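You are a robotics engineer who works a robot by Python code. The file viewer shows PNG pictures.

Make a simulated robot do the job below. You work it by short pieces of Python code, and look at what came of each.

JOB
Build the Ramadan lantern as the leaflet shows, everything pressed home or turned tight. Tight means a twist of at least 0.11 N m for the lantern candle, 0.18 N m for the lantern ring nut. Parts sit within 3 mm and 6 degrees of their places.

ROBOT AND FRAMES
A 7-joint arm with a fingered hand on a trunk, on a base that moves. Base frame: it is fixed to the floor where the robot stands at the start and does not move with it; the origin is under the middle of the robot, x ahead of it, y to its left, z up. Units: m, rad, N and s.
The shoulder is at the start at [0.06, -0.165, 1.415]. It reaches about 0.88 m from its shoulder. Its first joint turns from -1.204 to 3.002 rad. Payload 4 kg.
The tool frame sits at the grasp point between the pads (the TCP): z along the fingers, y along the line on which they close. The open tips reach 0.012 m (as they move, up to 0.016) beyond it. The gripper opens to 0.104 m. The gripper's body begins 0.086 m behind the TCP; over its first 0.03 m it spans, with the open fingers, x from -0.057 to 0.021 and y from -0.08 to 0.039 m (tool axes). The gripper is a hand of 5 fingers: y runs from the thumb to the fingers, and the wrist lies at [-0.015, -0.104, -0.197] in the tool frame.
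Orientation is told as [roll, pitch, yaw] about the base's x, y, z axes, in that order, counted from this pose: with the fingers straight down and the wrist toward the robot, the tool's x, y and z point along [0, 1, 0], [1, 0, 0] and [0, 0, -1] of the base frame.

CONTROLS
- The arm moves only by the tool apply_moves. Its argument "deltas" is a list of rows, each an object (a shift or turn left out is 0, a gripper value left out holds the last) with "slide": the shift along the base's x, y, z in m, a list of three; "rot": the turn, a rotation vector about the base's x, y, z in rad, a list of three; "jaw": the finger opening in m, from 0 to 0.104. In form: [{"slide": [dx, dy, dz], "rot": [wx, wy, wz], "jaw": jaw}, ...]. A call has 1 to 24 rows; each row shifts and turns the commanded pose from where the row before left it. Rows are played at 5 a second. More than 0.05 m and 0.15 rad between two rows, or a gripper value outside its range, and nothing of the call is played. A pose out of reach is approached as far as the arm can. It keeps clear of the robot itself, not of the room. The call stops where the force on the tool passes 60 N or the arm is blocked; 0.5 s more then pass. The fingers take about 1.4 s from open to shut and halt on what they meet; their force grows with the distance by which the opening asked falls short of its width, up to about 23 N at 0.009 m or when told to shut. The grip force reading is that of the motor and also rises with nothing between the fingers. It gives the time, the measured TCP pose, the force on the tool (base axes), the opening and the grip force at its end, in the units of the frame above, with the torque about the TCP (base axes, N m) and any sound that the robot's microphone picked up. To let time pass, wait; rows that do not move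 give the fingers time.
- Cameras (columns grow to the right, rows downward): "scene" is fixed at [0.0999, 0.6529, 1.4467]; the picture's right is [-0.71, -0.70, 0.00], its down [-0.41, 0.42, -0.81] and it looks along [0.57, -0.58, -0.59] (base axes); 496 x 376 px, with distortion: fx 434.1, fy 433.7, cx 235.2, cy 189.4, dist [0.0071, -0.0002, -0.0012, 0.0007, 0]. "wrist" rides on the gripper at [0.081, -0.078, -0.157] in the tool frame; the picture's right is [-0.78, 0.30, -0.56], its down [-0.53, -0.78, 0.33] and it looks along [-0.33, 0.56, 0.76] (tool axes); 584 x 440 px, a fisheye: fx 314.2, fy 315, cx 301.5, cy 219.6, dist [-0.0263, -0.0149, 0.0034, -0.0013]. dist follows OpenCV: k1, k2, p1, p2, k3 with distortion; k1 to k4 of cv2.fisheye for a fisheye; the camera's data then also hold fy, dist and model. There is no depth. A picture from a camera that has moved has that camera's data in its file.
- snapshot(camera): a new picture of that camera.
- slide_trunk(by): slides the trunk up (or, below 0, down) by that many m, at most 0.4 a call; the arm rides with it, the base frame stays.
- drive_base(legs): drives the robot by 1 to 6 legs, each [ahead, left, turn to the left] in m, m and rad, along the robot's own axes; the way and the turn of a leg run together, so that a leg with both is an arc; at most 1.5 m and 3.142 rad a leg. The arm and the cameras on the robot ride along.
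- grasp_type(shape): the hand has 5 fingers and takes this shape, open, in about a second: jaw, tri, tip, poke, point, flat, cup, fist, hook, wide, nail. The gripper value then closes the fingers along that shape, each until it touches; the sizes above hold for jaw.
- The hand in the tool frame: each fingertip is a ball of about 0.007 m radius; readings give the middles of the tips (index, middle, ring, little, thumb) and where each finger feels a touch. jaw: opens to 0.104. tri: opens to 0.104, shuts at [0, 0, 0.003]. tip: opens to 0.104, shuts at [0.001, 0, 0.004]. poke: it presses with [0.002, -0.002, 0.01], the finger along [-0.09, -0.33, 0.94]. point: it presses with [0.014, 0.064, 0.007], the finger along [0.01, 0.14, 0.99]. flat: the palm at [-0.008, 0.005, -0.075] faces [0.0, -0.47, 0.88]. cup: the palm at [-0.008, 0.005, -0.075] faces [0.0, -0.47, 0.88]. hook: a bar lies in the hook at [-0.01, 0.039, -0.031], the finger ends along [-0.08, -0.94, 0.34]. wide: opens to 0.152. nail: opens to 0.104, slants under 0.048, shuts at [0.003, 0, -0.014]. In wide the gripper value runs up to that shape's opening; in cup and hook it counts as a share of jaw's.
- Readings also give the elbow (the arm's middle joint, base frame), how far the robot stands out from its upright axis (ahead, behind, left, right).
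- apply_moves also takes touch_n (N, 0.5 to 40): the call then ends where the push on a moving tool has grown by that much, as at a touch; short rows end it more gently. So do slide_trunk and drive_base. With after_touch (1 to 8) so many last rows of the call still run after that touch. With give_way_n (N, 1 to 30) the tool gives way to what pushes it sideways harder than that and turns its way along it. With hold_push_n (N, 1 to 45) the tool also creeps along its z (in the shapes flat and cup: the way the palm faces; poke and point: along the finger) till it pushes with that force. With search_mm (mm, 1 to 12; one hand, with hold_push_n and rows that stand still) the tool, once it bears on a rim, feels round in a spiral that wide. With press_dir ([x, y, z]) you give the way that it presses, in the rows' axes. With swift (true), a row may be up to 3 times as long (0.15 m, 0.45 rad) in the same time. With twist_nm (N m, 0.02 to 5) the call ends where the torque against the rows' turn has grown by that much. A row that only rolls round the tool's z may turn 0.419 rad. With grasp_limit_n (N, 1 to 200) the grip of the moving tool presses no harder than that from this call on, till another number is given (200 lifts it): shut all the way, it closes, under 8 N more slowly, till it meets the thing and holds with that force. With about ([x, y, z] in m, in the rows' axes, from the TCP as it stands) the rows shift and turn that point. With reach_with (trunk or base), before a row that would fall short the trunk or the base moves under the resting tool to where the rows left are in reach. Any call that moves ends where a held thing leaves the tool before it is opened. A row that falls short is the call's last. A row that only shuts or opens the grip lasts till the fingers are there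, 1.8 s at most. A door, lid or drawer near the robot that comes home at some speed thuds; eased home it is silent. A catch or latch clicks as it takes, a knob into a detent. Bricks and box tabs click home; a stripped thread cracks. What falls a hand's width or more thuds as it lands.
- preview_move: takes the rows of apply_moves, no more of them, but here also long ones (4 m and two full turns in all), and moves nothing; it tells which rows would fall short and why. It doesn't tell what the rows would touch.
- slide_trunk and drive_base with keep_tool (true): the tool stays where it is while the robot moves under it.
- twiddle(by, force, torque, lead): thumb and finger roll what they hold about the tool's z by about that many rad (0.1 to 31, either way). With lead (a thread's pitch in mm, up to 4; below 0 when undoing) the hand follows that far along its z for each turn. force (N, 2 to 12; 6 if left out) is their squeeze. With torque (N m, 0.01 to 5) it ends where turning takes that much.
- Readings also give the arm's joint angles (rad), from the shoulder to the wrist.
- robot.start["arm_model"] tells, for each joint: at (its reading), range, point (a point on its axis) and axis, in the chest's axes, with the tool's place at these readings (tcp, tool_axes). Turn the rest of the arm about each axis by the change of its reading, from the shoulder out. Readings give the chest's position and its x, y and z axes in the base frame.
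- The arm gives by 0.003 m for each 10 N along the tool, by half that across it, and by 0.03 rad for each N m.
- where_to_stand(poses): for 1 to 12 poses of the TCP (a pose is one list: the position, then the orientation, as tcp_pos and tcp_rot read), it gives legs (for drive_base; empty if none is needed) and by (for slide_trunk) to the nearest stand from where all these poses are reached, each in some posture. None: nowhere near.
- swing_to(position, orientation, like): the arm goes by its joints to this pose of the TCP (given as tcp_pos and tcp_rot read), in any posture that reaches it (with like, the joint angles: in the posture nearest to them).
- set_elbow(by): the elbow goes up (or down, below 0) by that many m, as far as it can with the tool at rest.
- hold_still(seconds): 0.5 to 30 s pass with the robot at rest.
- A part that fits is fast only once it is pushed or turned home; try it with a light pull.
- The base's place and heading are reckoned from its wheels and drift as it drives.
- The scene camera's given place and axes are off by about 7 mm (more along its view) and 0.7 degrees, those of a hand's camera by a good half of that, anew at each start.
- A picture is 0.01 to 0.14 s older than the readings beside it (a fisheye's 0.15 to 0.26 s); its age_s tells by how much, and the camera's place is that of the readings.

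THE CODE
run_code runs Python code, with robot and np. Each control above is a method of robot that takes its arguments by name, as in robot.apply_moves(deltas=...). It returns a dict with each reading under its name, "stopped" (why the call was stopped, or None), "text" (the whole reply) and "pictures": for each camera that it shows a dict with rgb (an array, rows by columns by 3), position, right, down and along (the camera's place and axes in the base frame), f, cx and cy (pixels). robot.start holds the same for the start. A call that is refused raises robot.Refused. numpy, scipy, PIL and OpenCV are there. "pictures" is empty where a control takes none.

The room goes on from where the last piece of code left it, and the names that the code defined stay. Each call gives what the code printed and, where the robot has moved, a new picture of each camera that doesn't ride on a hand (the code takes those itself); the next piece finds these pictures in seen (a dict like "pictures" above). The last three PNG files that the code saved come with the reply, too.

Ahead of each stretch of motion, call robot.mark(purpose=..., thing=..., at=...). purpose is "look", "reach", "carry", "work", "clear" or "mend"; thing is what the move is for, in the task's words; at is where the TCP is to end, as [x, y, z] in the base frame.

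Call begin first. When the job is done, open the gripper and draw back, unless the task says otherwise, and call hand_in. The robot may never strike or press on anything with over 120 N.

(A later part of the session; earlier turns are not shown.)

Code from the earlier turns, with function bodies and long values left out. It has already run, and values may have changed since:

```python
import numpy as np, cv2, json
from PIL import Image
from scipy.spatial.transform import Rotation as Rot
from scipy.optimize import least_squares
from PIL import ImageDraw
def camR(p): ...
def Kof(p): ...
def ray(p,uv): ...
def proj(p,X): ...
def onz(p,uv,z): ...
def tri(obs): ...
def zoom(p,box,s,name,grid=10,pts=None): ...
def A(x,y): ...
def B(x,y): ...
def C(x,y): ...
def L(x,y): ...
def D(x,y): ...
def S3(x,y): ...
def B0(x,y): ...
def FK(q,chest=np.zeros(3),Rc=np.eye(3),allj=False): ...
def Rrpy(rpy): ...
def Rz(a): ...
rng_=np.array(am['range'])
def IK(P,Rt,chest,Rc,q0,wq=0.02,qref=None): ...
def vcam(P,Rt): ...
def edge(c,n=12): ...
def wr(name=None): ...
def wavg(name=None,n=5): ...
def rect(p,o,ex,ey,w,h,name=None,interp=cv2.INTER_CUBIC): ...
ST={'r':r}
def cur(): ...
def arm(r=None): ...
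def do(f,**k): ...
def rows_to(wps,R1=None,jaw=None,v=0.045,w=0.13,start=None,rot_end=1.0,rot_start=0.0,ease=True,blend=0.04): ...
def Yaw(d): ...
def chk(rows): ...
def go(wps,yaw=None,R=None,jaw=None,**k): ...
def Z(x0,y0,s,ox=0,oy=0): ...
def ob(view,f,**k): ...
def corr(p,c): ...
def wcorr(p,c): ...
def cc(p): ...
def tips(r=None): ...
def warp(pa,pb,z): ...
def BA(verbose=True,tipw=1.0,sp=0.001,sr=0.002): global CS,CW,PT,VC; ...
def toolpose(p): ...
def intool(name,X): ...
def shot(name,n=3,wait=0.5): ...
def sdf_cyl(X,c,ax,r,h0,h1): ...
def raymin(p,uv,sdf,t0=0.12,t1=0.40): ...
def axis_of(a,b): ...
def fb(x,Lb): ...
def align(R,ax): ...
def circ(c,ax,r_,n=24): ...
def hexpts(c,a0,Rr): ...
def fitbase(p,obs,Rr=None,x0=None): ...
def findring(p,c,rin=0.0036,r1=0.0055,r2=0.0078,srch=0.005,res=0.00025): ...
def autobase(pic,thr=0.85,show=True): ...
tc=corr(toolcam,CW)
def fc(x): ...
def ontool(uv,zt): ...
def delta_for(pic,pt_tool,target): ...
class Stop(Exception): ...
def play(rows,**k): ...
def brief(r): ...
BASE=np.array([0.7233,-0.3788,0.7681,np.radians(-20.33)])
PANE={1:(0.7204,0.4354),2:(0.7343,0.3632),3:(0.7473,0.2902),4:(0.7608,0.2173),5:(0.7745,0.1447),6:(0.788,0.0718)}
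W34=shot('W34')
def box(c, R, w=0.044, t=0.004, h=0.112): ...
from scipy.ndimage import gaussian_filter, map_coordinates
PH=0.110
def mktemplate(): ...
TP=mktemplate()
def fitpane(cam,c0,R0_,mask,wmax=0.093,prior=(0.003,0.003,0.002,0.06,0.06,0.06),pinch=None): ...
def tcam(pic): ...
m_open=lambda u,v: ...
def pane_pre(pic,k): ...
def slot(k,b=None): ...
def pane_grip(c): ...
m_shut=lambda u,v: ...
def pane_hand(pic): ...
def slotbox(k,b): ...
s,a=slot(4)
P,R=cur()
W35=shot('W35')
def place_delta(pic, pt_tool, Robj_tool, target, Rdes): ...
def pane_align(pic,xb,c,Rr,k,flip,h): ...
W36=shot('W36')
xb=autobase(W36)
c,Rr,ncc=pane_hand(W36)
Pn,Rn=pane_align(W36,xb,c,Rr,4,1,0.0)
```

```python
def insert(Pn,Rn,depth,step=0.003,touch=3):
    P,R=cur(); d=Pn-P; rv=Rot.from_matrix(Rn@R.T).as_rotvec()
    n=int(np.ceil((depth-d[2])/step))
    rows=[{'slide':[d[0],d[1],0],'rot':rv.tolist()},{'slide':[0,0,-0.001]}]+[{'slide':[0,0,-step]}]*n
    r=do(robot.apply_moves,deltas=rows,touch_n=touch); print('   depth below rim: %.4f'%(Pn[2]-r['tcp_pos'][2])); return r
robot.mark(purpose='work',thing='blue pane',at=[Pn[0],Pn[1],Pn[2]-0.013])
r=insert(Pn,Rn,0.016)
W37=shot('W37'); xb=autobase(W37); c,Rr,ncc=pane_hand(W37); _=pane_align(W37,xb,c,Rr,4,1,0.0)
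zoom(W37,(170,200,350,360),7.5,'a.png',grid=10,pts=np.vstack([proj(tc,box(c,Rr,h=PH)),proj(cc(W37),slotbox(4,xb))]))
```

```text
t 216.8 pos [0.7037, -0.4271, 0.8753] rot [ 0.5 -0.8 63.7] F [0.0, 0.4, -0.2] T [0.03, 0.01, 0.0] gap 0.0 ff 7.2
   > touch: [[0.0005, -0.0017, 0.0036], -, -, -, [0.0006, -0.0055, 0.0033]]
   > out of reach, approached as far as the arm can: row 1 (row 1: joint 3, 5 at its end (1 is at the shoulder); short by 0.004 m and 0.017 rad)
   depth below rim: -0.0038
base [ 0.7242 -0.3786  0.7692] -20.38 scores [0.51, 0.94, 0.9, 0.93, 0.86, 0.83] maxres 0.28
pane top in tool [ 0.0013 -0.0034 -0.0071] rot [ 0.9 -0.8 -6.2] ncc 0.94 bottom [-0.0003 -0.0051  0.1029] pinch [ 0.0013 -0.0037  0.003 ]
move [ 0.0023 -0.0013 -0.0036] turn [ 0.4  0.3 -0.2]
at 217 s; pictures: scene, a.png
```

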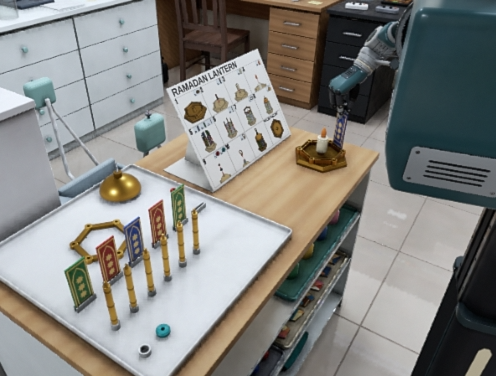

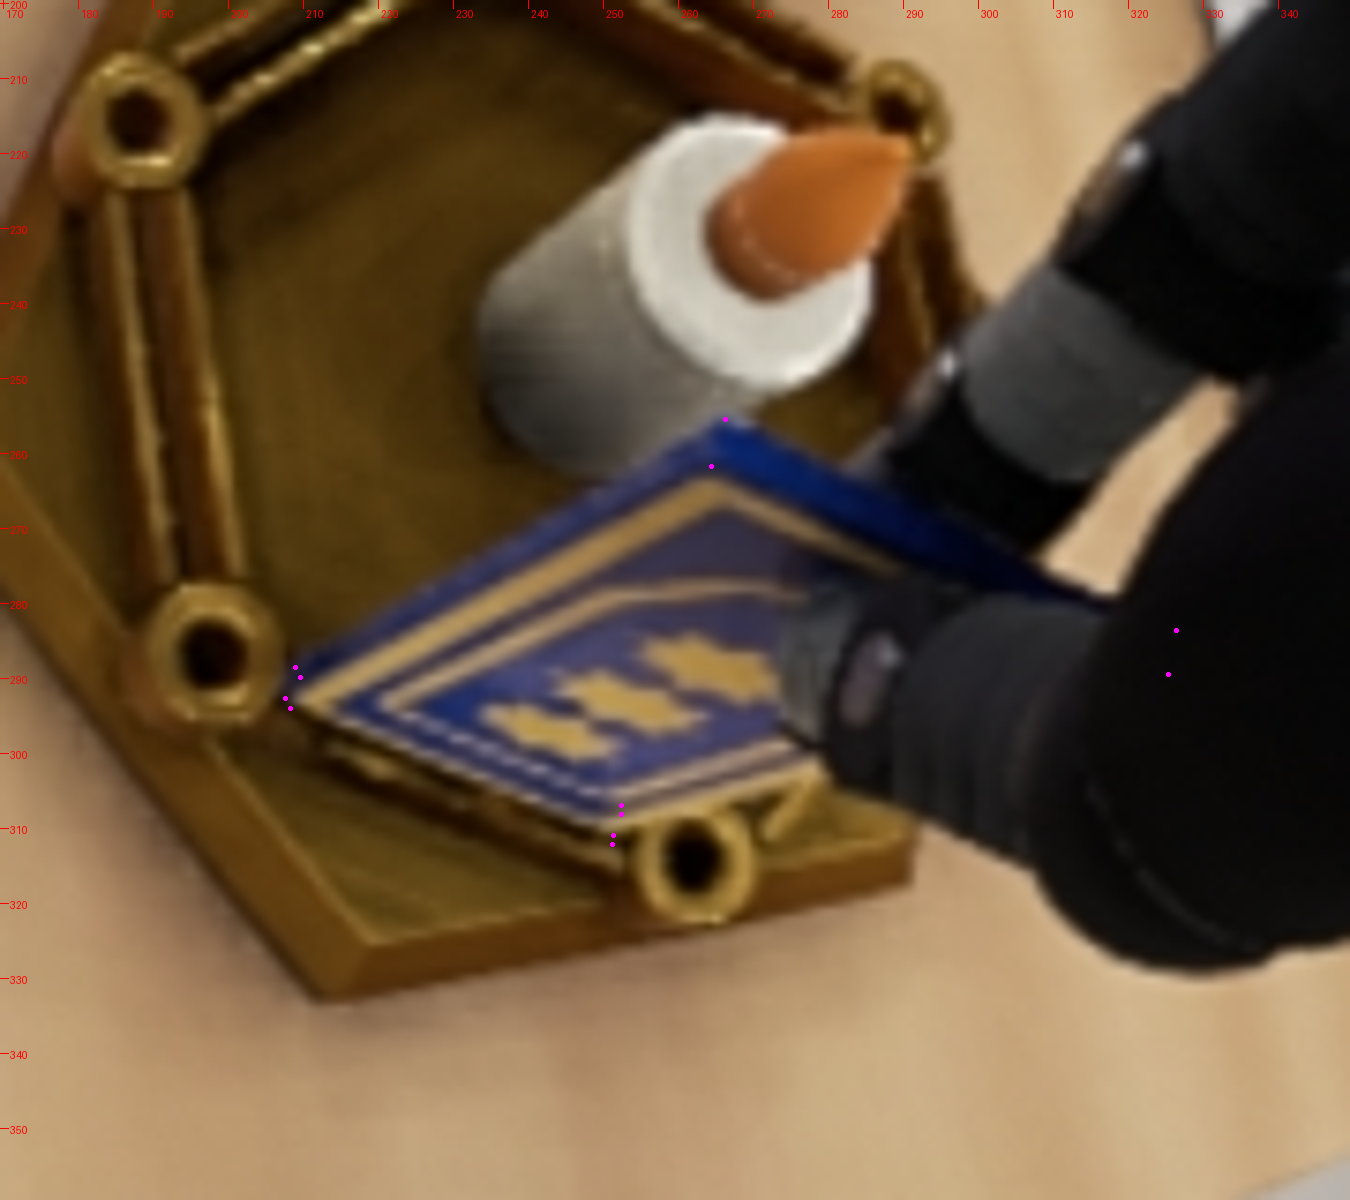

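```python
arm()
def family(r=None,P=None,R=None,n=14,step=0.12):
    r=r or ST['r']; ch=np.array(r['chest position']); Rc=np.array(r['chest axes']).T; q0=np.array(r['joint angles'])
    P_,R_=FK(q0,ch,Rc); out=[]
    def err(q):
        p,Rr_=FK(q,ch,Rc); return np.r_[p-P_,Rot.from_matrix(Rr_@R_.T).as_rotvec()]
    def Jac(q): return np.array([(err(q+e)-err(q-e))/2e-4 for e in np.eye(7)*1e-4]).T
    for sg in (1,-1):
        q=q0.copy(); prev=None
        for i in range(n):
            nv=np.linalg.svd(Jac(q))[2][-1]
            nv=nv*sg*np.sign(nv[2]) if prev is None else nv*np.sign(nv@prev); prev=nv
            q=q+step*nv
            for _ in range(3): q=q-np.linalg.pinv(Jac(q))@err(q)
            out.append((sg*(i+1),q.copy(),FK(q,ch,Rc,True)[2][3]))
    for i,q,e in sorted(out,key=lambda x:x[0]):
        if i%2==0: print(i,q.round(2),e.round(3),'margin %.2f'%min((q-rng_[:,0]).min(),(rng_[:,1]-q).min()))
family(n=20,step=0.2)
```

```text
q [1.695, 1.731, -2.484, 0.922, 2.831, -1.148, -2.039] elb [0.4503, -0.3725, 1.2538] chest [0.2285, 0.0732, 1.274]
-20 [ 3.65  2.39 -1.53  0.92 -0.02 -2.08 -2.19] [ 0.554 -0.232  1.067] margin -0.68
-18 [ 3.49  2.38 -1.66  0.92  0.29 -2.06 -2.05] [ 0.525 -0.245  1.053] margin -0.52
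-16 [ 3.32  2.36 -1.8   0.92  0.6  -2.01 -1.92] [ 0.495 -0.264  1.048] margin -0.36
-14 [ 3.15  2.33 -1.94  0.92  0.9  -1.92 -1.81] [ 0.465 -0.285  1.052] margin -0.18
-12 [ 2.97  2.27 -2.08  0.92  1.19 -1.8  -1.74] [ 0.438 -0.31   1.067] margin -0.01
-10 [ 2.79  2.2  -2.22  0.92  1.47 -1.66 -1.71] [ 0.418 -0.334  1.092] margin 0.18
-8 [ 2.6   2.11 -2.35  0.92  1.75 -1.51 -1.71] [ 0.408 -0.354  1.126] margin 0.22
-6 [ 2.41  2.01 -2.46  0.92  2.04 -1.38 -1.76] [ 0.408 -0.37   1.162] margin 0.11
-4 [ 2.21  1.91 -2.54  0.92  2.32 -1.27 -1.84] [ 0.418 -0.378  1.198] margin 0.03
-2 [ 1.97  1.81 -2.56  0.92  2.6  -1.19 -1.94] [ 0.435 -0.38   1.229] margin 0.01
2 [ 1.39  1.69 -2.31  0.92  2.99 -1.13 -2.11] [ 0.466 -0.373  1.263] margin -0.12
4 [ 1.08  1.66 -2.08  0.92  3.09 -1.13 -2.15] [ 0.475 -0.37   1.269] margin -0.22
6 [ 0.77  1.65 -1.84  0.92  3.16 -1.13 -2.19] [ 0.481 -0.367  1.274] margin -0.30
8 [ 0.47  1.65 -1.59  0.92  3.22 -1.13 -2.22] [ 0.487 -0.365  1.277] margin -0.36
10 [ 0.17  1.65 -1.33  0.92  3.28 -1.13 -2.24] [ 0.493 -0.362  1.28 ] margin -0.42
12 [-0.14  1.66 -1.09  0.92  3.35 -1.14 -2.28] [ 0.5   -0.359  1.283] margin -0.49
14 [-0.45  1.68 -0.86  0.92  3.45 -1.15 -2.32] [ 0.509 -0.354  1.286] margin -0.58
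16 [-0.76  1.73 -0.67  0.92  3.59 -1.17 -2.38] [ 0.524 -0.345  1.29 ] margin -0.73
18 [-1.04  1.8  -0.59  0.92  3.81 -1.22 -2.47] [ 0.547 -0.33   1.291] margin -0.95
20 [-1.28  1.9  -0.6   0.92  4.08 -1.31 -2.56] [ 0.575 -0.309  1.284] margin -1.22
at 217 s; pictures: none, as the robot has not moved
```

```python
r=ST['r']; ch=np.array(r['chest position']); Rc=np.array(r['chest axes']).T; q0=np.array(r['joint angles'])
P_,R_=FK(q0,ch,Rc)
def best_local(P,R,ch,Rc,q0):
    def f(q):
        p,Rr_=FK(q,ch,Rc); m=np.minimum(q-rng_[:,0],rng_[:,1]-q)
        return np.r_[(p-P)*100,Rot.from_matrix(Rr_@R.T).as_rotvec()*20,np.maximum(0.5-m,0)**2,0.01*(q-q0)]
    s=least_squares(f,q0); q=s.x
    return q,np.minimum(q-rng_[:,0],rng_[:,1]-q).min(),FK(q,ch,Rc,True)[2][3]
for dz in (-0.15,-0.1,-0.06,-0.03,0,0.03,0.06):
    for dt in (0,-0.017):
        q,m,e=best_local(P_+[0.002,-0.001,dt],R_,ch+[0,0,dz],Rc,q0); print(dz,dt,q.round(2),'%.2f'%m,e.round(2))
print(robot.preview_move(deltas=[{'slide':[0.0023,-0.0013,0],'rot':[0.007,0.005,0]},{'slide':[0,0,-0.018]}])['text'])
```

```text
-0.15 0 [ 1.48  1.94 -1.7   1.13  2.36 -1.4  -1.63] 0.50 [ 0.39 -0.39  1.13]
-0.15 -0.017 [ 1.51  1.93 -1.77  1.12  2.38 -1.37 -1.66] 0.49 [ 0.39 -0.39  1.12]
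-0.1 0 [ 1.61  1.91 -1.92  1.09  2.39 -1.32 -1.71] 0.48 [ 0.4  -0.39  1.16]
-0.1 -0.017 [ 1.68  1.9  -2.02  1.07  2.39 -1.31 -1.74] 0.47 [ 0.4  -0.39  1.15]
-0.06 0 [ 1.76  1.88 -2.14  1.03  2.42 -1.27 -1.78] 0.43 [ 0.41 -0.39  1.18]
-0.06 -0.017 [ 1.78  1.85 -2.23  1.    2.48 -1.24 -1.83] 0.33 [ 0.42 -0.39  1.18]
-0.03 0 [ 1.8   1.83 -2.31  0.98  2.54 -1.22 -1.87] 0.25 [ 0.42 -0.38  1.21]
-0.03 -0.017 [ 1.85  1.8  -2.44  0.94  2.61 -1.19 -1.93] 0.12 [ 0.43 -0.38  1.21]
0 0 [ 2.68  2.14 -2.31  0.91  1.65 -1.57 -1.71] 0.25 [ 0.41 -0.35  1.11]
0 -0.017 [ 2.73  2.15 -2.35  0.86  1.62 -1.56 -1.75] 0.22 [ 0.42 -0.34  1.11]
0.03 0 [ 2.78  2.16 -2.37  0.82  1.6  -1.55 -1.78] 0.19 [ 0.42 -0.34  1.13]
0.03 -0.017 [ 2.83  2.17 -2.4   0.76  1.57 -1.54 -1.82] 0.13 [ 0.43 -0.33  1.13]
0.06 0 [ 2.88  2.18 -2.42  0.71  1.54 -1.54 -1.86] 0.09 [ 0.44 -0.33  1.15]
0.06 -0.017 [ 2.95  2.19 -2.45  0.63  1.5  -1.53 -1.91] 0.02 [ 0.45 -0.32  1.15]
would fall short: row 2 (row 2: joint 3, 5 at its end (1 is at the shoulder); short by 0.02 m and 0.0 rad; another posture of the arm reaches the last pose; with reach_with the robot looks for a place from which the rows are in reach)
fingertips at the last pose, as now bent (base frame): [[0.706, -0.426, 0.853], [0.713, -0.436, 0.916], [0.727, -0.446, 0.923], [0.737, -0.453, 0.927], [0.701, -0.439, 0.854]]
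at 217 s; pictures: scene
```

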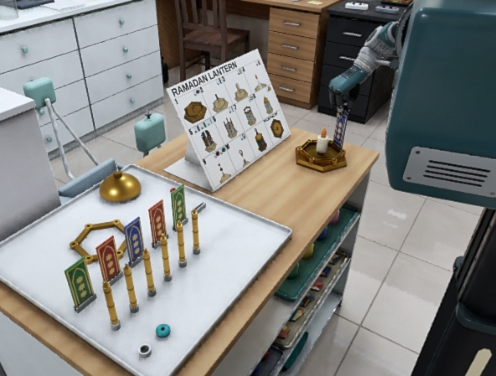

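```python
robot.mark(purpose='mend',thing='blue pane',at=cur()[0].tolist())
r=do(robot.slide_trunk,by=-0.06,keep_tool=True); arm()
W38=shot('W38'); xb=autobase(W38); c,Rr,ncc=pane_hand(W38); Pn,Rn=pane_align(W38,xb,c,Rr,4,1,0.0)
zoom(W38,(170,200,350,360),7.5,'a.png',grid=10,pts=np.vstack([proj(tc,box(c,Rr,h=PH)),proj(cc(W38),slotbox(4,xb))]))
```

```text
t 218.8 pos [0.703, -0.4273, 0.8764] rot [ 0.5 -0.8 63.7] F [0.2, -0.7, 0.1] T [-0.01, 0.03, 0.02] gap 0.0 ff 8.1
   > touch: [[0.0002, -0.0016, 0.004], -, -, -, [0.0016, -0.006, 0.0031]]
   q [1.59, 1.855, -2.089, 1.045, 2.536, -1.229, -1.831] elb [0.4106, -0.3819, 1.2041] chest [0.2284, 0.0742, 1.2162]
base [ 0.7238 -0.3777  0.7697] -20.47 scores [0.51, 0.92, 0.91, 0.92, 0.92, 0.81] maxres 0.21
pane top in tool [ 0.0014 -0.0034 -0.0071] rot [ 0.9 -0.8 -6. ] ncc 0.94 bottom [-0.0003 -0.0051  0.1029] pinch [ 0.0016 -0.0036  0.0033]
move [ 0.003  -0.0019 -0.0046] turn [ 0.3  0.4 -0.1]
at 219 s; pictures: scene, a.png
```

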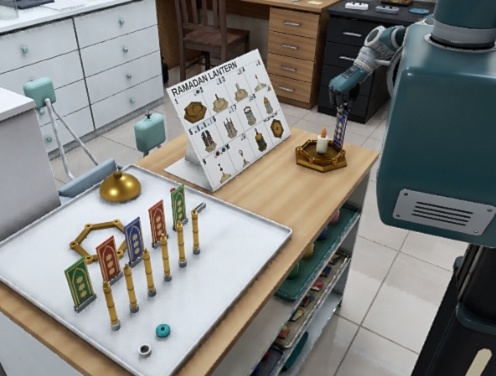

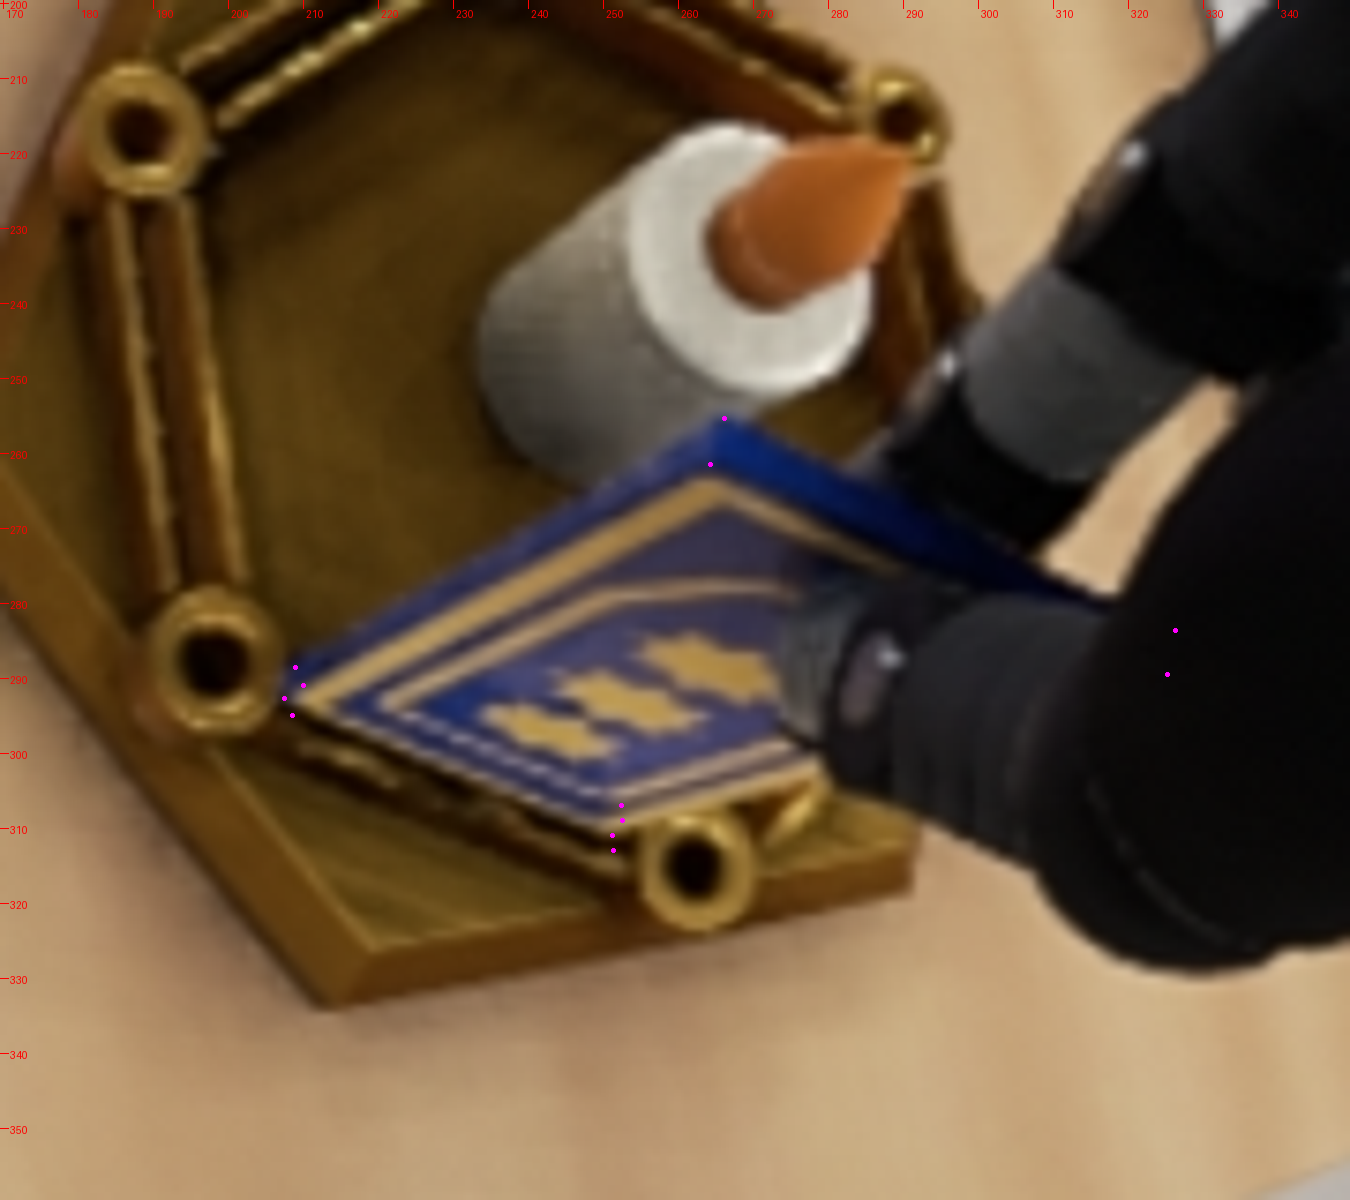

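```python
robot.mark(purpose='work',thing='blue pane',at=[Pn[0],Pn[1],Pn[2]-0.013])
r=insert(Pn,Rn,0.016); arm()
W39=shot('W39'); xb=autobase(W39); c,Rr,ncc=pane_hand(W39); _=pane_align(W39,xb,c,Rr,4,1,0.0)
zoom(W39,(170,200,350,360),7.5,'a.png',grid=10,pts=np.vstack([proj(tc,box(c,Rr,h=PH)),proj(cc(W39),slotbox(4,xb))]))
```

```text
t 221.7 pos [0.707, -0.4294, 0.8596] rot [ 0.9 -0.8 63.2] F [-0.9, -0.1, 0.2] T [0.03, 0.02, 0.02] gap 0.0 ff 8.0
   > touch: [[0.0009, -0.0026, 0.004], -, -, -, [0.0008, -0.0062, 0.0028]]
   > stopped in row 9: the force on the tool changed by as much as was asked; the commanded pose now lies on the row's line, as far along as the tool got
   depth below rim: 0.0119
   q [1.627, 1.806, -2.208, 0.977, 2.623, -1.216, -1.887] elb [0.4295, -0.3747, 1.2017] chest [0.2285, 0.074, 1.2162]
base [ 0.7232 -0.379   0.7693] -20.39 scores [0.53, 0.89, 0.9, 0.92, 0.82, 0.64] maxres 0.21
pane top in tool [ 0.0015 -0.0035 -0.0072] rot [ 0.8 -1.  -5.8] ncc 0.92 bottom [-0.0004 -0.0049  0.1028] pinch [ 0.0016 -0.0036  0.0033]
move [-0.0008  0.0001  0.0121] turn [-0.   0.2  0.6]
at 222 s; pictures: scene, a.png
```

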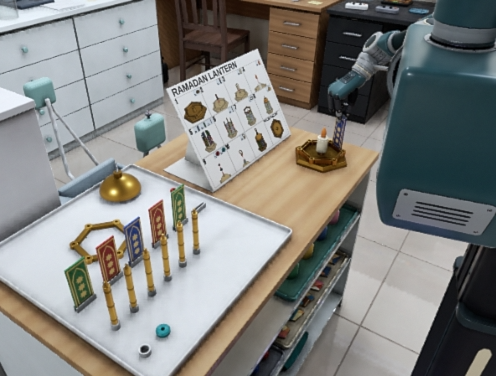

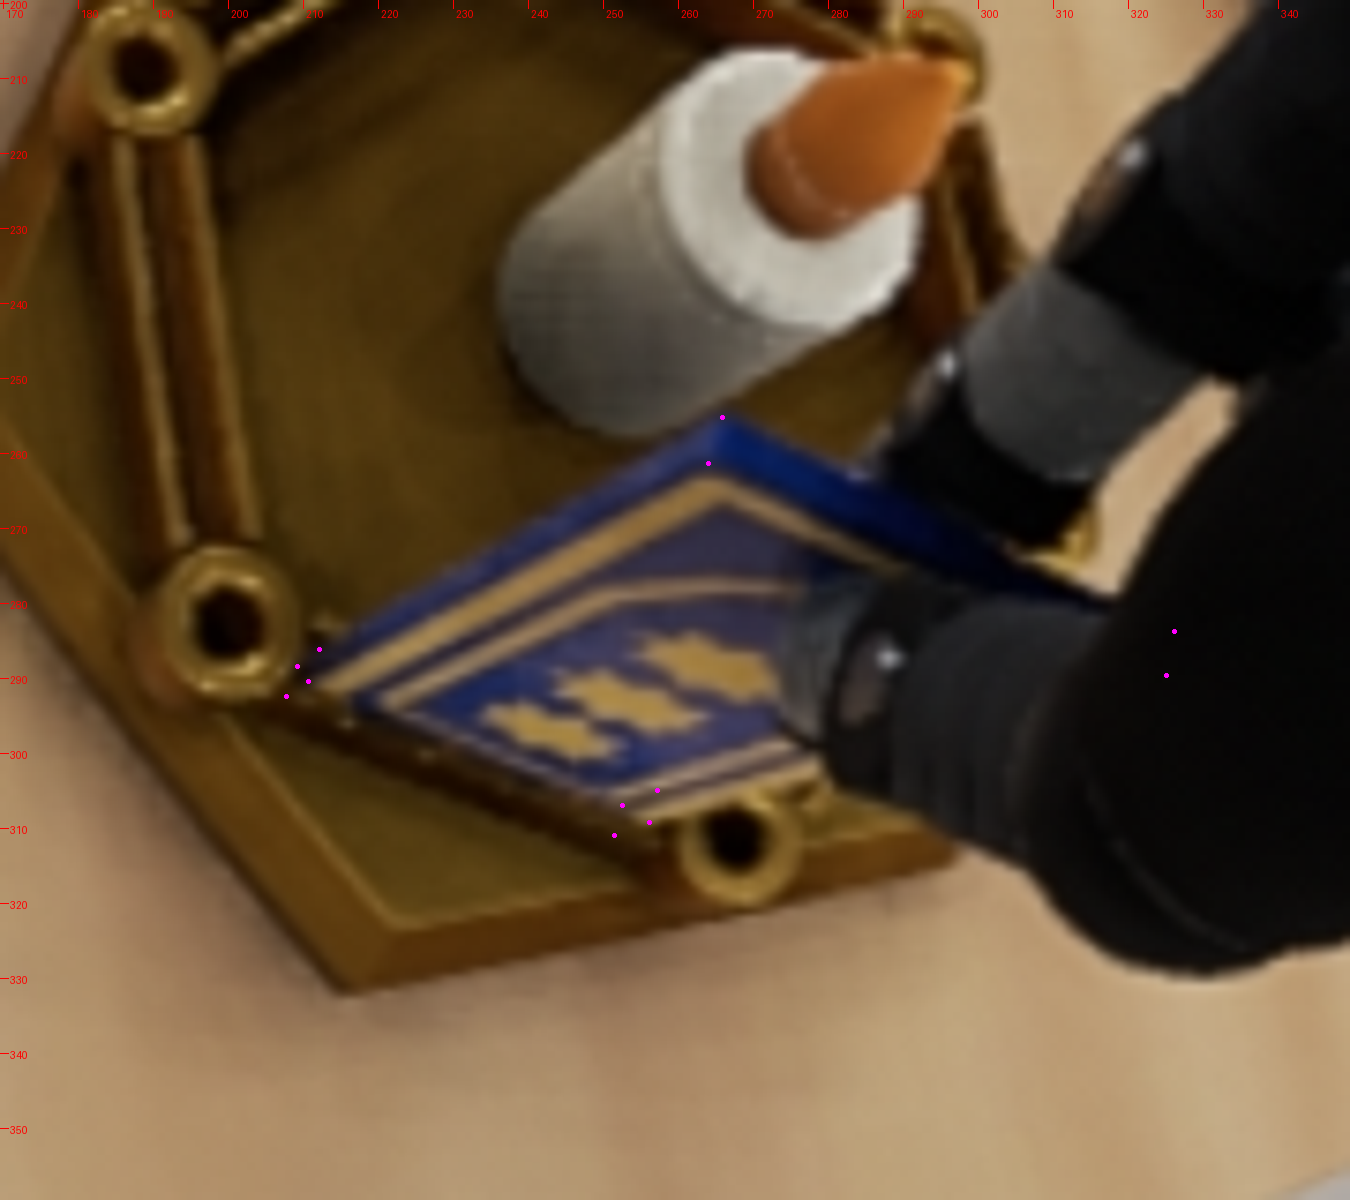

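```python
r=do(robot.apply_moves,deltas=[{}]*6,hold_push_n=8,press_dir=[0,0,-1],grasp_limit_n=12)
W40=shot('W40',wait=0); xb=autobase(W40); c,Rr,ncc=pane_hand(W40); _=pane_align(W40,xb,c,Rr,4,1,0.0)
r=do(robot.apply_moves,deltas=[{'slide':[0,0,0.0025]},{'slide':[0,0,0.0025]},{},{},{}])
W41=shot('W41',wait=0); xb=autobase(W41); c,Rr,ncc=pane_hand(W41); _=pane_align(W41,xb,c,Rr,4,1,0.0)
```

```text
t 223.9 pos [0.7076, -0.4276, 0.8577] rot [ 0.9 -1.1 63.1] F [0.1, 0.7, 7.4] T [0.04, 0.01, -0.01] gap 0.0 ff 12.3
   > mean force: [0.12, 0.39, 5.73]
   > touch: [[0.0018, 0.0017, 0.0042], -, -, -, [0.001, -0.0031, 0.0023]]
base [ 0.7227 -0.3776  0.7685] -20.26 scores [0.53, 0.94, 0.9, 0.92, 0.87, 0.38] maxres 0.08
pane top in tool [ 0.0015  0.0006 -0.0082] rot [ 3.2 -0.7 -6.3] ncc 0.93 bottom [-0.0002 -0.0055  0.1016] pinch [ 0.002  -0.0006  0.0033]
move [-0.0026 -0.0034  0.0134] turn [ 1.8 -0.9  0.3]
t 225.7 pos [0.7066, -0.4305, 0.8592] rot [ 0.9 -0.9 63.1] F [-0.1, 0.3, 0.7] T [-0.01, 0.02, 0.0] gap 0.0 ff 12.0
   > mean force: [0.36, 0.09, -0.22]
   > touch: [[0.0011, 0.0006, 0.0036], -, -, -, [0.0029, -0.0022, 0.0022]]
base [ 0.7233 -0.3795  0.7692] -20.25 scores [0.46, 0.91, 0.91, 0.91, 0.88, 0.57] maxres 0.25
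pane top in tool [ 0.0016  0.0001 -0.0075] rot [ 2.7 -0.6 -5.9] ncc 0.93 bottom [ 0.0003 -0.005   0.1024] pinch [ 0.0022 -0.0014  0.0034]
move [-0.0021 -0.0025  0.0123] turn [ 1.5 -1.   0.6]
at 226 s; pictures: scene
```

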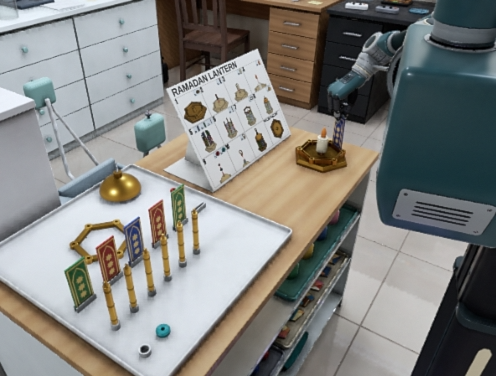

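```python
def to_pane(k,name):
    robot.mark(purpose='reach',thing=name,at=[*PANE[k],0.849])
    P,R=cur()
    go([P+[0,0,0.065],[0.76,-0.05,0.92],[*PANE[k],0.905],[*PANE[k],0.872]],yaw=10.6,rot_start=0.08,rot_end=0.8,blend=0.04,jaw=0.03); arm()
robot.mark(purpose='clear',thing='blue pane',at=(cur()[0]+[0,0,0.06]).tolist())
r=do(robot.apply_moves,deltas=[{'slide':[-0.001,-0.0025,-0.001]},{},{'jaw':0.028},{}],grasp_limit_n=200)
W42=shot('W42',wait=0); xb=autobase(W42)
c2,R2,ncc=fitpane(tcam(W42),c,Rr,m_open); Pp,Rq=toolpose(W42); print('top',Pp+Rq@c2,'slot',slot(4,xb),'tilt',np.degrees(Rot.from_matrix(Rq@R2@Yaw(slot(4,xb)[1]-180).T).as_rotvec()).round(1),ncc)
to_pane(5,'green pane')
W43=shot('W43'); c,Rr,ncc=pane_pre(W43,5)
zoom(W43,(190,240,330,330),9,'a.png',grid=10,pts=proj(tc,box(c,Rr,h=PH)))
```

```text
t 228.0 pos [0.706, -0.433, 0.8577] rot [ 0.8 -0.9 63.1] F [0.3, -0.3, -0.3] T [0.02, 0.0, 0.04] gap 0.0312 ff 0.1
   > mean force: [0.03, 0.11, 0.6]
base [ 0.7227 -0.378   0.7692] -20.43 scores [0.52, 0.33, 0.92, 0.93, 0.9, 0.48] maxres 0.17
top [ 0.7059 -0.4255  0.8675] slot (array([ 0.7027, -0.4316,  0.7692]), np.float64(249.56573497650888)) tilt [-3.3  1.4 -0.4] 0.965900609226505
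t 232.4 pos [0.7749, 0.1464, 0.8706] rot [ 0.5  0.1 10.7] F [-0.1, 0.4, 0.8] T [0.0, 0.02, -0.04] gap 0.0325 ff 0.1
   q [1.126, 0.927, -1.496, 2.007, 0.559, -1.311, 1.47] elb [0.6351, -0.2024, 1.1218] chest [0.2305, 0.0784, 1.2147]
pane top in tool [-0.0014 -0.0011  0.0153] rot [-0.3 -0.4  0.4] ncc 0.96 world [0.7742 0.1432 0.8557]
at 233 s; pictures: scene, a.png
```

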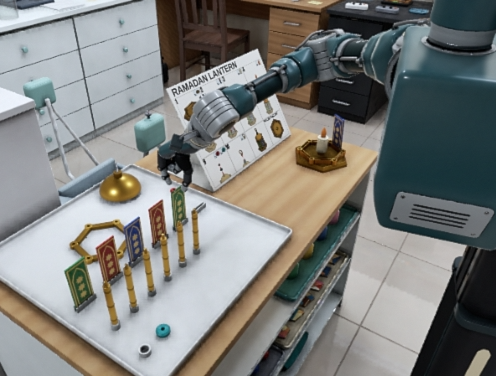

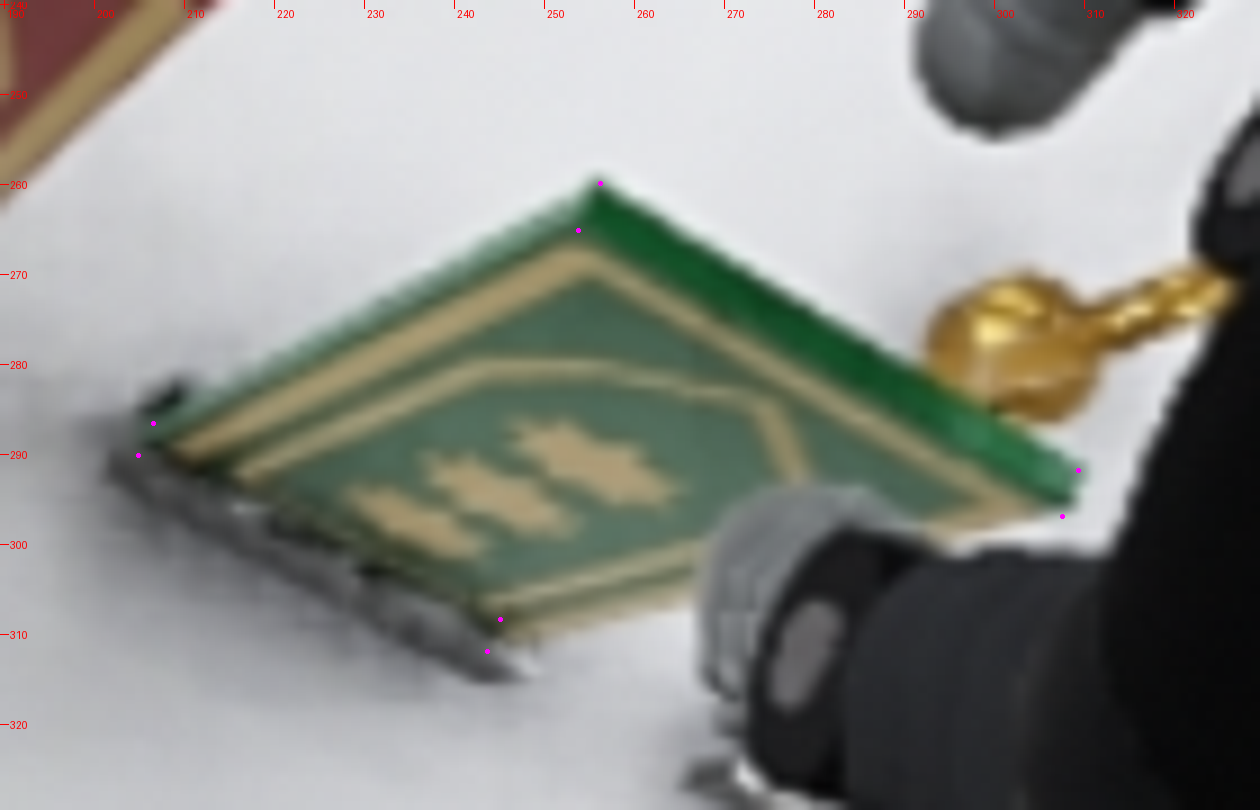

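```python
def carry_pane(k,flip,name,zc,via=None,tag=None):
    s,a=slot(k); robot.mark(purpose='carry',thing=name,at=[s[0],s[1],0.86])
    P,R=cur(); yw=a-180*flip; yw=(yw+180)%360-180
    go([[P[0],P[1],zc]]+(via or [])+[[s[0],s[1],zc],[s[0],s[1],0.884]],yaw=yw-2,rot_start=0.12,rot_end=0.85,blend=0.05); arm()
def measure(tag,k,flip,h,img='a.png'):
    global xb,c,Rr,Pn,Rn
    w=shot(tag); xb=autobase(w); c,Rr,ncc=pane_hand(w); assert ncc>0.8
    Pn,Rn=pane_align(w,xb,c,Rr,k,flip,h)
    zoom(w,(150,170,370,370),6,img,grid=10,pts=np.vstack([proj(tc,box(c,Rr,h=PH)),proj(cc(w),slotbox(k,xb))]))
    return w
pane_grip(c)
carry_pane(0,0,'green pane',0.905)
w=measure('W44',0,0,0.004)
c2,R2,ncc=fitpane(cc(w),slot(4,xb)[0]+[0.002,0.005,0.098],Yaw(slot(4,xb)[1]),lambda u,v:(u>262)&(v>230)); print(c2-slot(4,xb)[0],ncc)
```

```text
t 233.7 pos [0.7735, 0.1432, 0.8491] rot [ 0.5  0.1 10.6] F [-0.5, -0.6, -0.2] T [0.01, -0.02, 0.01] gap 0.0222 ff 7.1
t 235.4 pos [0.7735, 0.1431, 0.8492] rot [ 0.3  0.1 10.6] F [-0.4, 0.1, 0.8] T [-0.02, 0.03, 0.02] gap 0.0 ff 8.2
   > mean force: [-0.1, 0.11, -0.02]
   > touch: [[0.0026, 0.0011, 0.0048], -, -, -, [0.0019, -0.003, 0.0032]]
   tips [[0.002, 0.006, 0.0057], [-0.0097, -0.0038, -0.0531], [-0.0245, -0.0072, -0.0607], [-0.0363, -0.008, -0.0659], [0.0009, -0.009, 0.0032]]
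t 238.8 pos [0.7793, -0.3694, 0.8841] rot [ 0.2 -0.1  8. ] F [0.6, 0.5, -0.3] T [0.0, -0.01, -0.03] gap 0.0 ff 8.0
   > touch: [[0.0005, 0.001, 0.0046], -, -, -, [0.0013, -0.0032, 0.0027]]
   q [1.084, 1.908, -1.698, 1.573, 1.957, -0.349, -0.284] elb [0.4052, -0.3791, 1.2588] chest [0.227, 0.0744, 1.2153]
base [ 0.7237 -0.377   0.7684] -20.46 scores [0.61, 0.94, 0.97, 0.97, 0.92, 0.94] maxres 0.17
pane top in tool [ 0.001  -0.0003 -0.0073] rot [ 4.  -0.6 -4.1] ncc 0.96 bottom [-0.0004 -0.008   0.1025] pinch [ 0.0013 -0.0014  0.003 ]
move [ 0.0006 -0.001  -0.0086] turn [ 1.1 -3.8 -2.5]
[0.0024 0.0064 0.0986] 0.9668060418241774
at 239 s; pictures: scene, a.png
```

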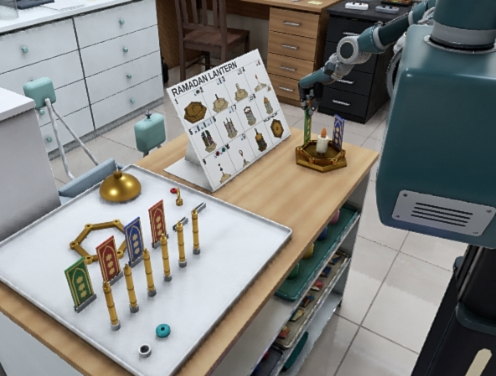

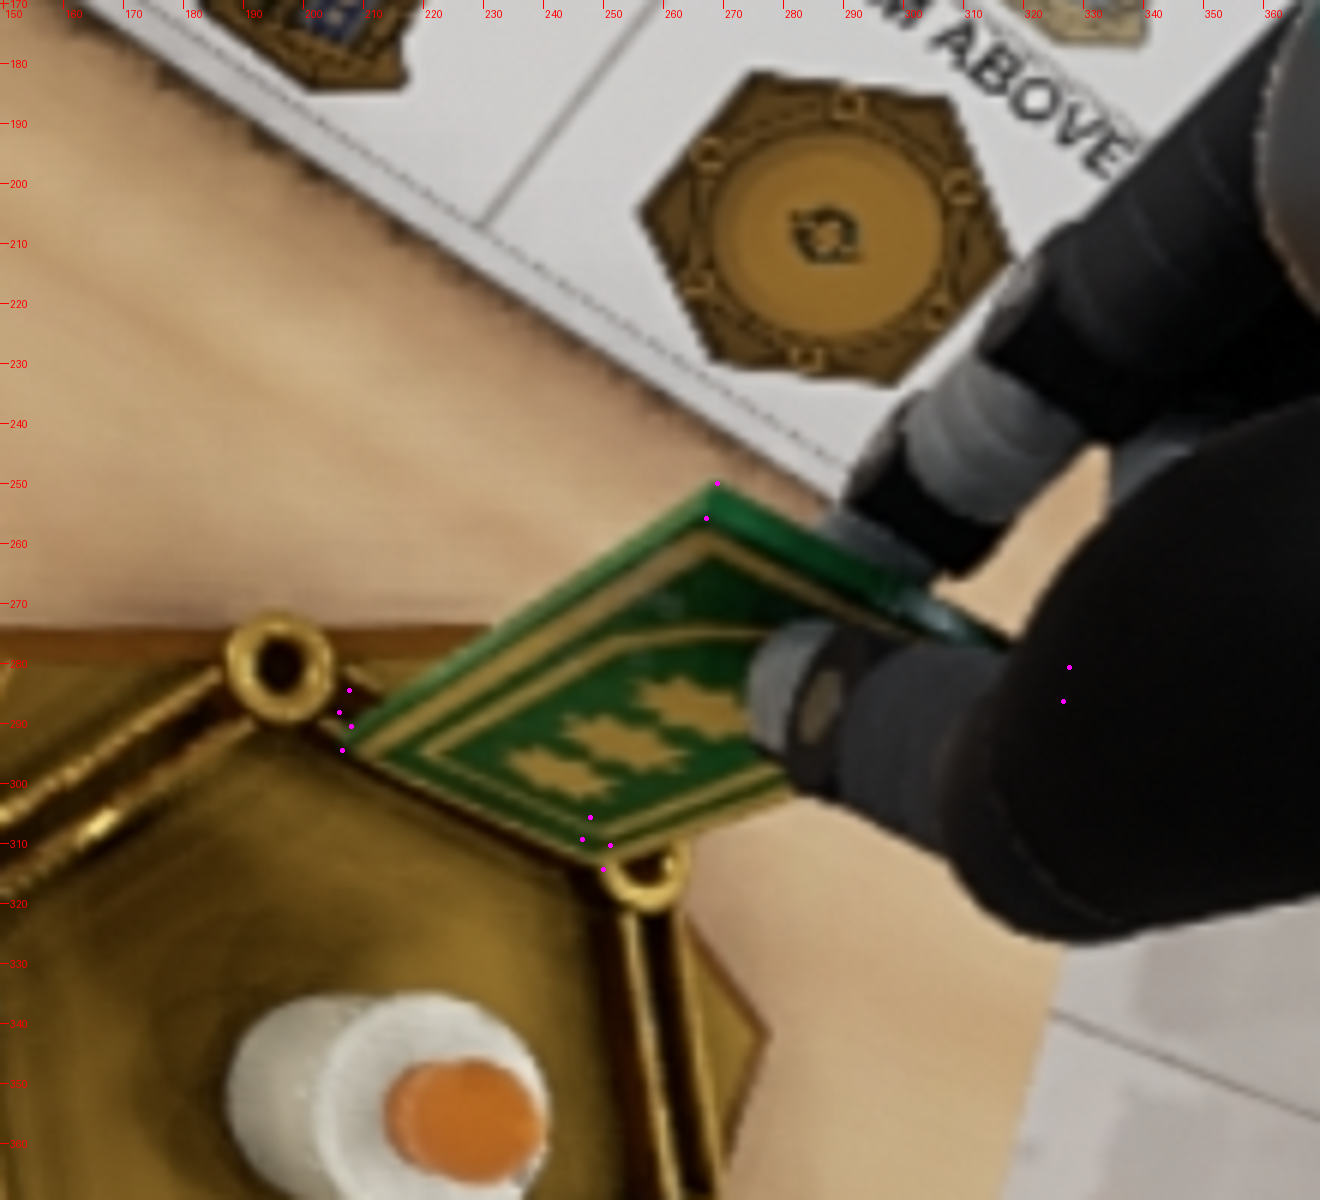

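```python
def seat(k,flip,name,tag):
    global Pn,Rn
    go([Pn],R=Rn,v=0.008,w=0.05)
    measure(tag+'a',k,flip,0.0)
    assert np.linalg.norm((Pn-cur()[0])[:2])<0.004
    robot.mark(purpose='work',thing=name,at=[Pn[0],Pn[1],Pn[2]-0.013])
    r=insert(Pn,Rn,0.017,touch=4)
    measure(tag+'b',k,flip,-0.0125)
seat(0,0,'green pane','W45')
```

```text
t 240.7 pos [0.7805, -0.37, 0.8753] rot [ 0.6 -4.1  5.3] F [-0.7, -0.2, 0.2] T [0.04, 0.01, -0.02] gap 0.0 ff 8.1
   > touch: [[0.001, 0.001, 0.0038], -, -, -, [0.0012, -0.0021, 0.0034]]
base [ 0.7239 -0.3787  0.769 ] -20.32 scores [0.95, 0.92, 0.76, 0.98, 0.92, 0.96] maxres 0.2
pane top in tool [ 0.0011 -0.0003 -0.0073] rot [ 4.1 -0.6 -3.8] ncc 0.95 bottom [-0.0004 -0.0082  0.1024] pinch [ 0.0013 -0.0014  0.003 ]
move [-0.0002 -0.0004 -0.0038] turn [0.1 0.  0.5]
t 243.6 pos [0.7825, -0.3702, 0.8587] rot [ 0.8 -4.1  5.8] F [0.9, 0.0, -0.3] T [0.0, 0.03, 0.02] gap 0.0 ff 8.1
   > touch: [[0.0006, 0.0011, 0.0035], -, -, -, [0.0016, -0.0027, 0.0033]]
   > stopped in row 9: the force on the tool changed by as much as was asked; the commanded pose now lies on the row's line, as far along as the tool got
   depth below rim: 0.0129
base [ 0.7235 -0.3782  0.7695] -20.53 scores [0.9, 0.95, 0.37, 0.98, 0.95, 0.97] maxres 0.22
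pane top in tool [ 0.0011  0.     -0.0084] rot [ 4.5 -0.6 -2.9] ncc 0.94 bottom [-0.0003 -0.0086  0.1012] pinch [ 0.0013 -0.0014  0.003 ]
move [-0.0008  0.0011 -0.0014] turn [ 0.  -0.4  0.7]
at 244 s; pictures: scene, a.png
```

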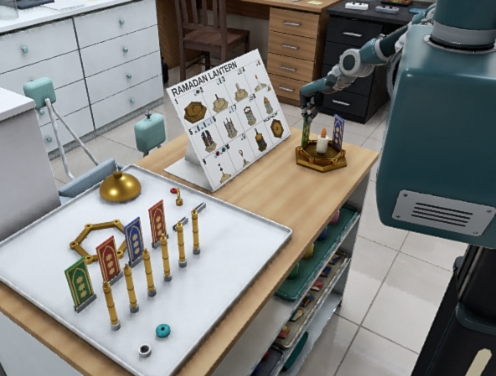

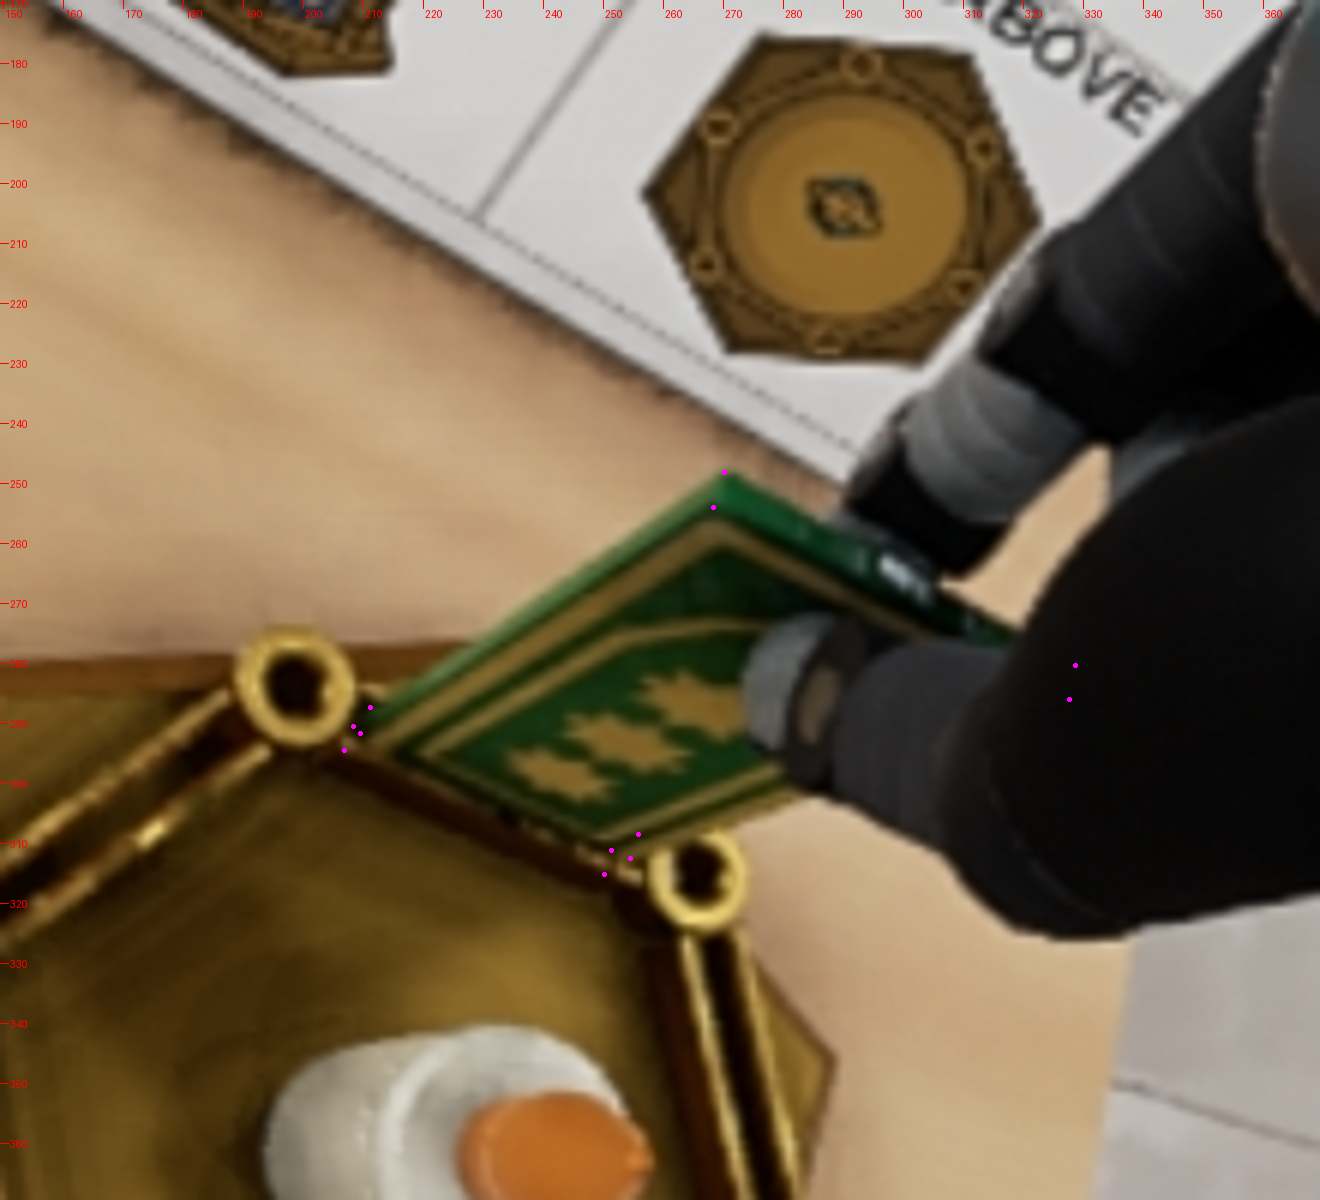

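```python
def release_pane(k,flip,name,tag):
    robot.mark(purpose='clear',thing=name,at=(cur()[0]+[0,0,0.06]).tolist())
    r=do(robot.apply_moves,deltas=[{'slide':[0,0,-0.0005]},{},{}],grasp_limit_n=1); tips()
    r=do(robot.apply_moves,deltas=[{'jaw':0.008},{'jaw':0.016},{'jaw':0.028},{}])
    w=shot(tag); xb=autobase(w)
    c2,R2,ncc=fitpane(tcam(w),c,Rr,m_open); Pp,Rq=toolpose(w); s,a=slot(k,xb)
    print('top off slot (along, out, up)',(Yaw(a).T@(Pp+Rq@c2-s))*[1,1,-1],'tilt',np.degrees(Rot.from_matrix(Rq@R2@Yaw(a-180*flip).T).as_rotvec()).round(1),'ncc %.2f'%ncc)
release_pane(0,0,'green pane','W46')
```

```text
t 245.2 pos [0.7807, -0.3708, 0.8603] rot [ 0.8 -4.1  5.8] F [-0.3, 0.1, -0.5] T [0.0, 0.01, -0.01] gap 0.0011 ff 1.1
   > mean force: [0.04, 0.05, -0.28]
   > touch: [[0.0017, 0.0006, 0.0041], -, -, -, [0.0002, -0.0032, 0.0036]]
   tips [[0.002, 0.0061, 0.0042], [-0.0094, -0.003, -0.0517], [-0.0246, -0.0062, -0.0602], [-0.0359, -0.0072, -0.0665], [0.0003, -0.0096, 0.0025]]
t 247.7 pos [0.7807, -0.3708, 0.8604] rot [ 0.8 -4.1  5.8] F [0.3, 0.1, -0.6] T [-0.01, -0.01, -0.03] gap 0.0266 ff 0.1
   > mean force: [-0.17, -0.06, -0.07]
base [ 0.7237 -0.3782  0.7691] -20.45 scores [0.77, 0.96, 0.37, 0.98, 0.95, 0.96] maxres 0.29
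top off slot (along, out, up) [-0.0018 -0.0003  0.0983] tilt [-0.  -0.1 -0.2] ncc 0.95
at 248 s; pictures: scene
```

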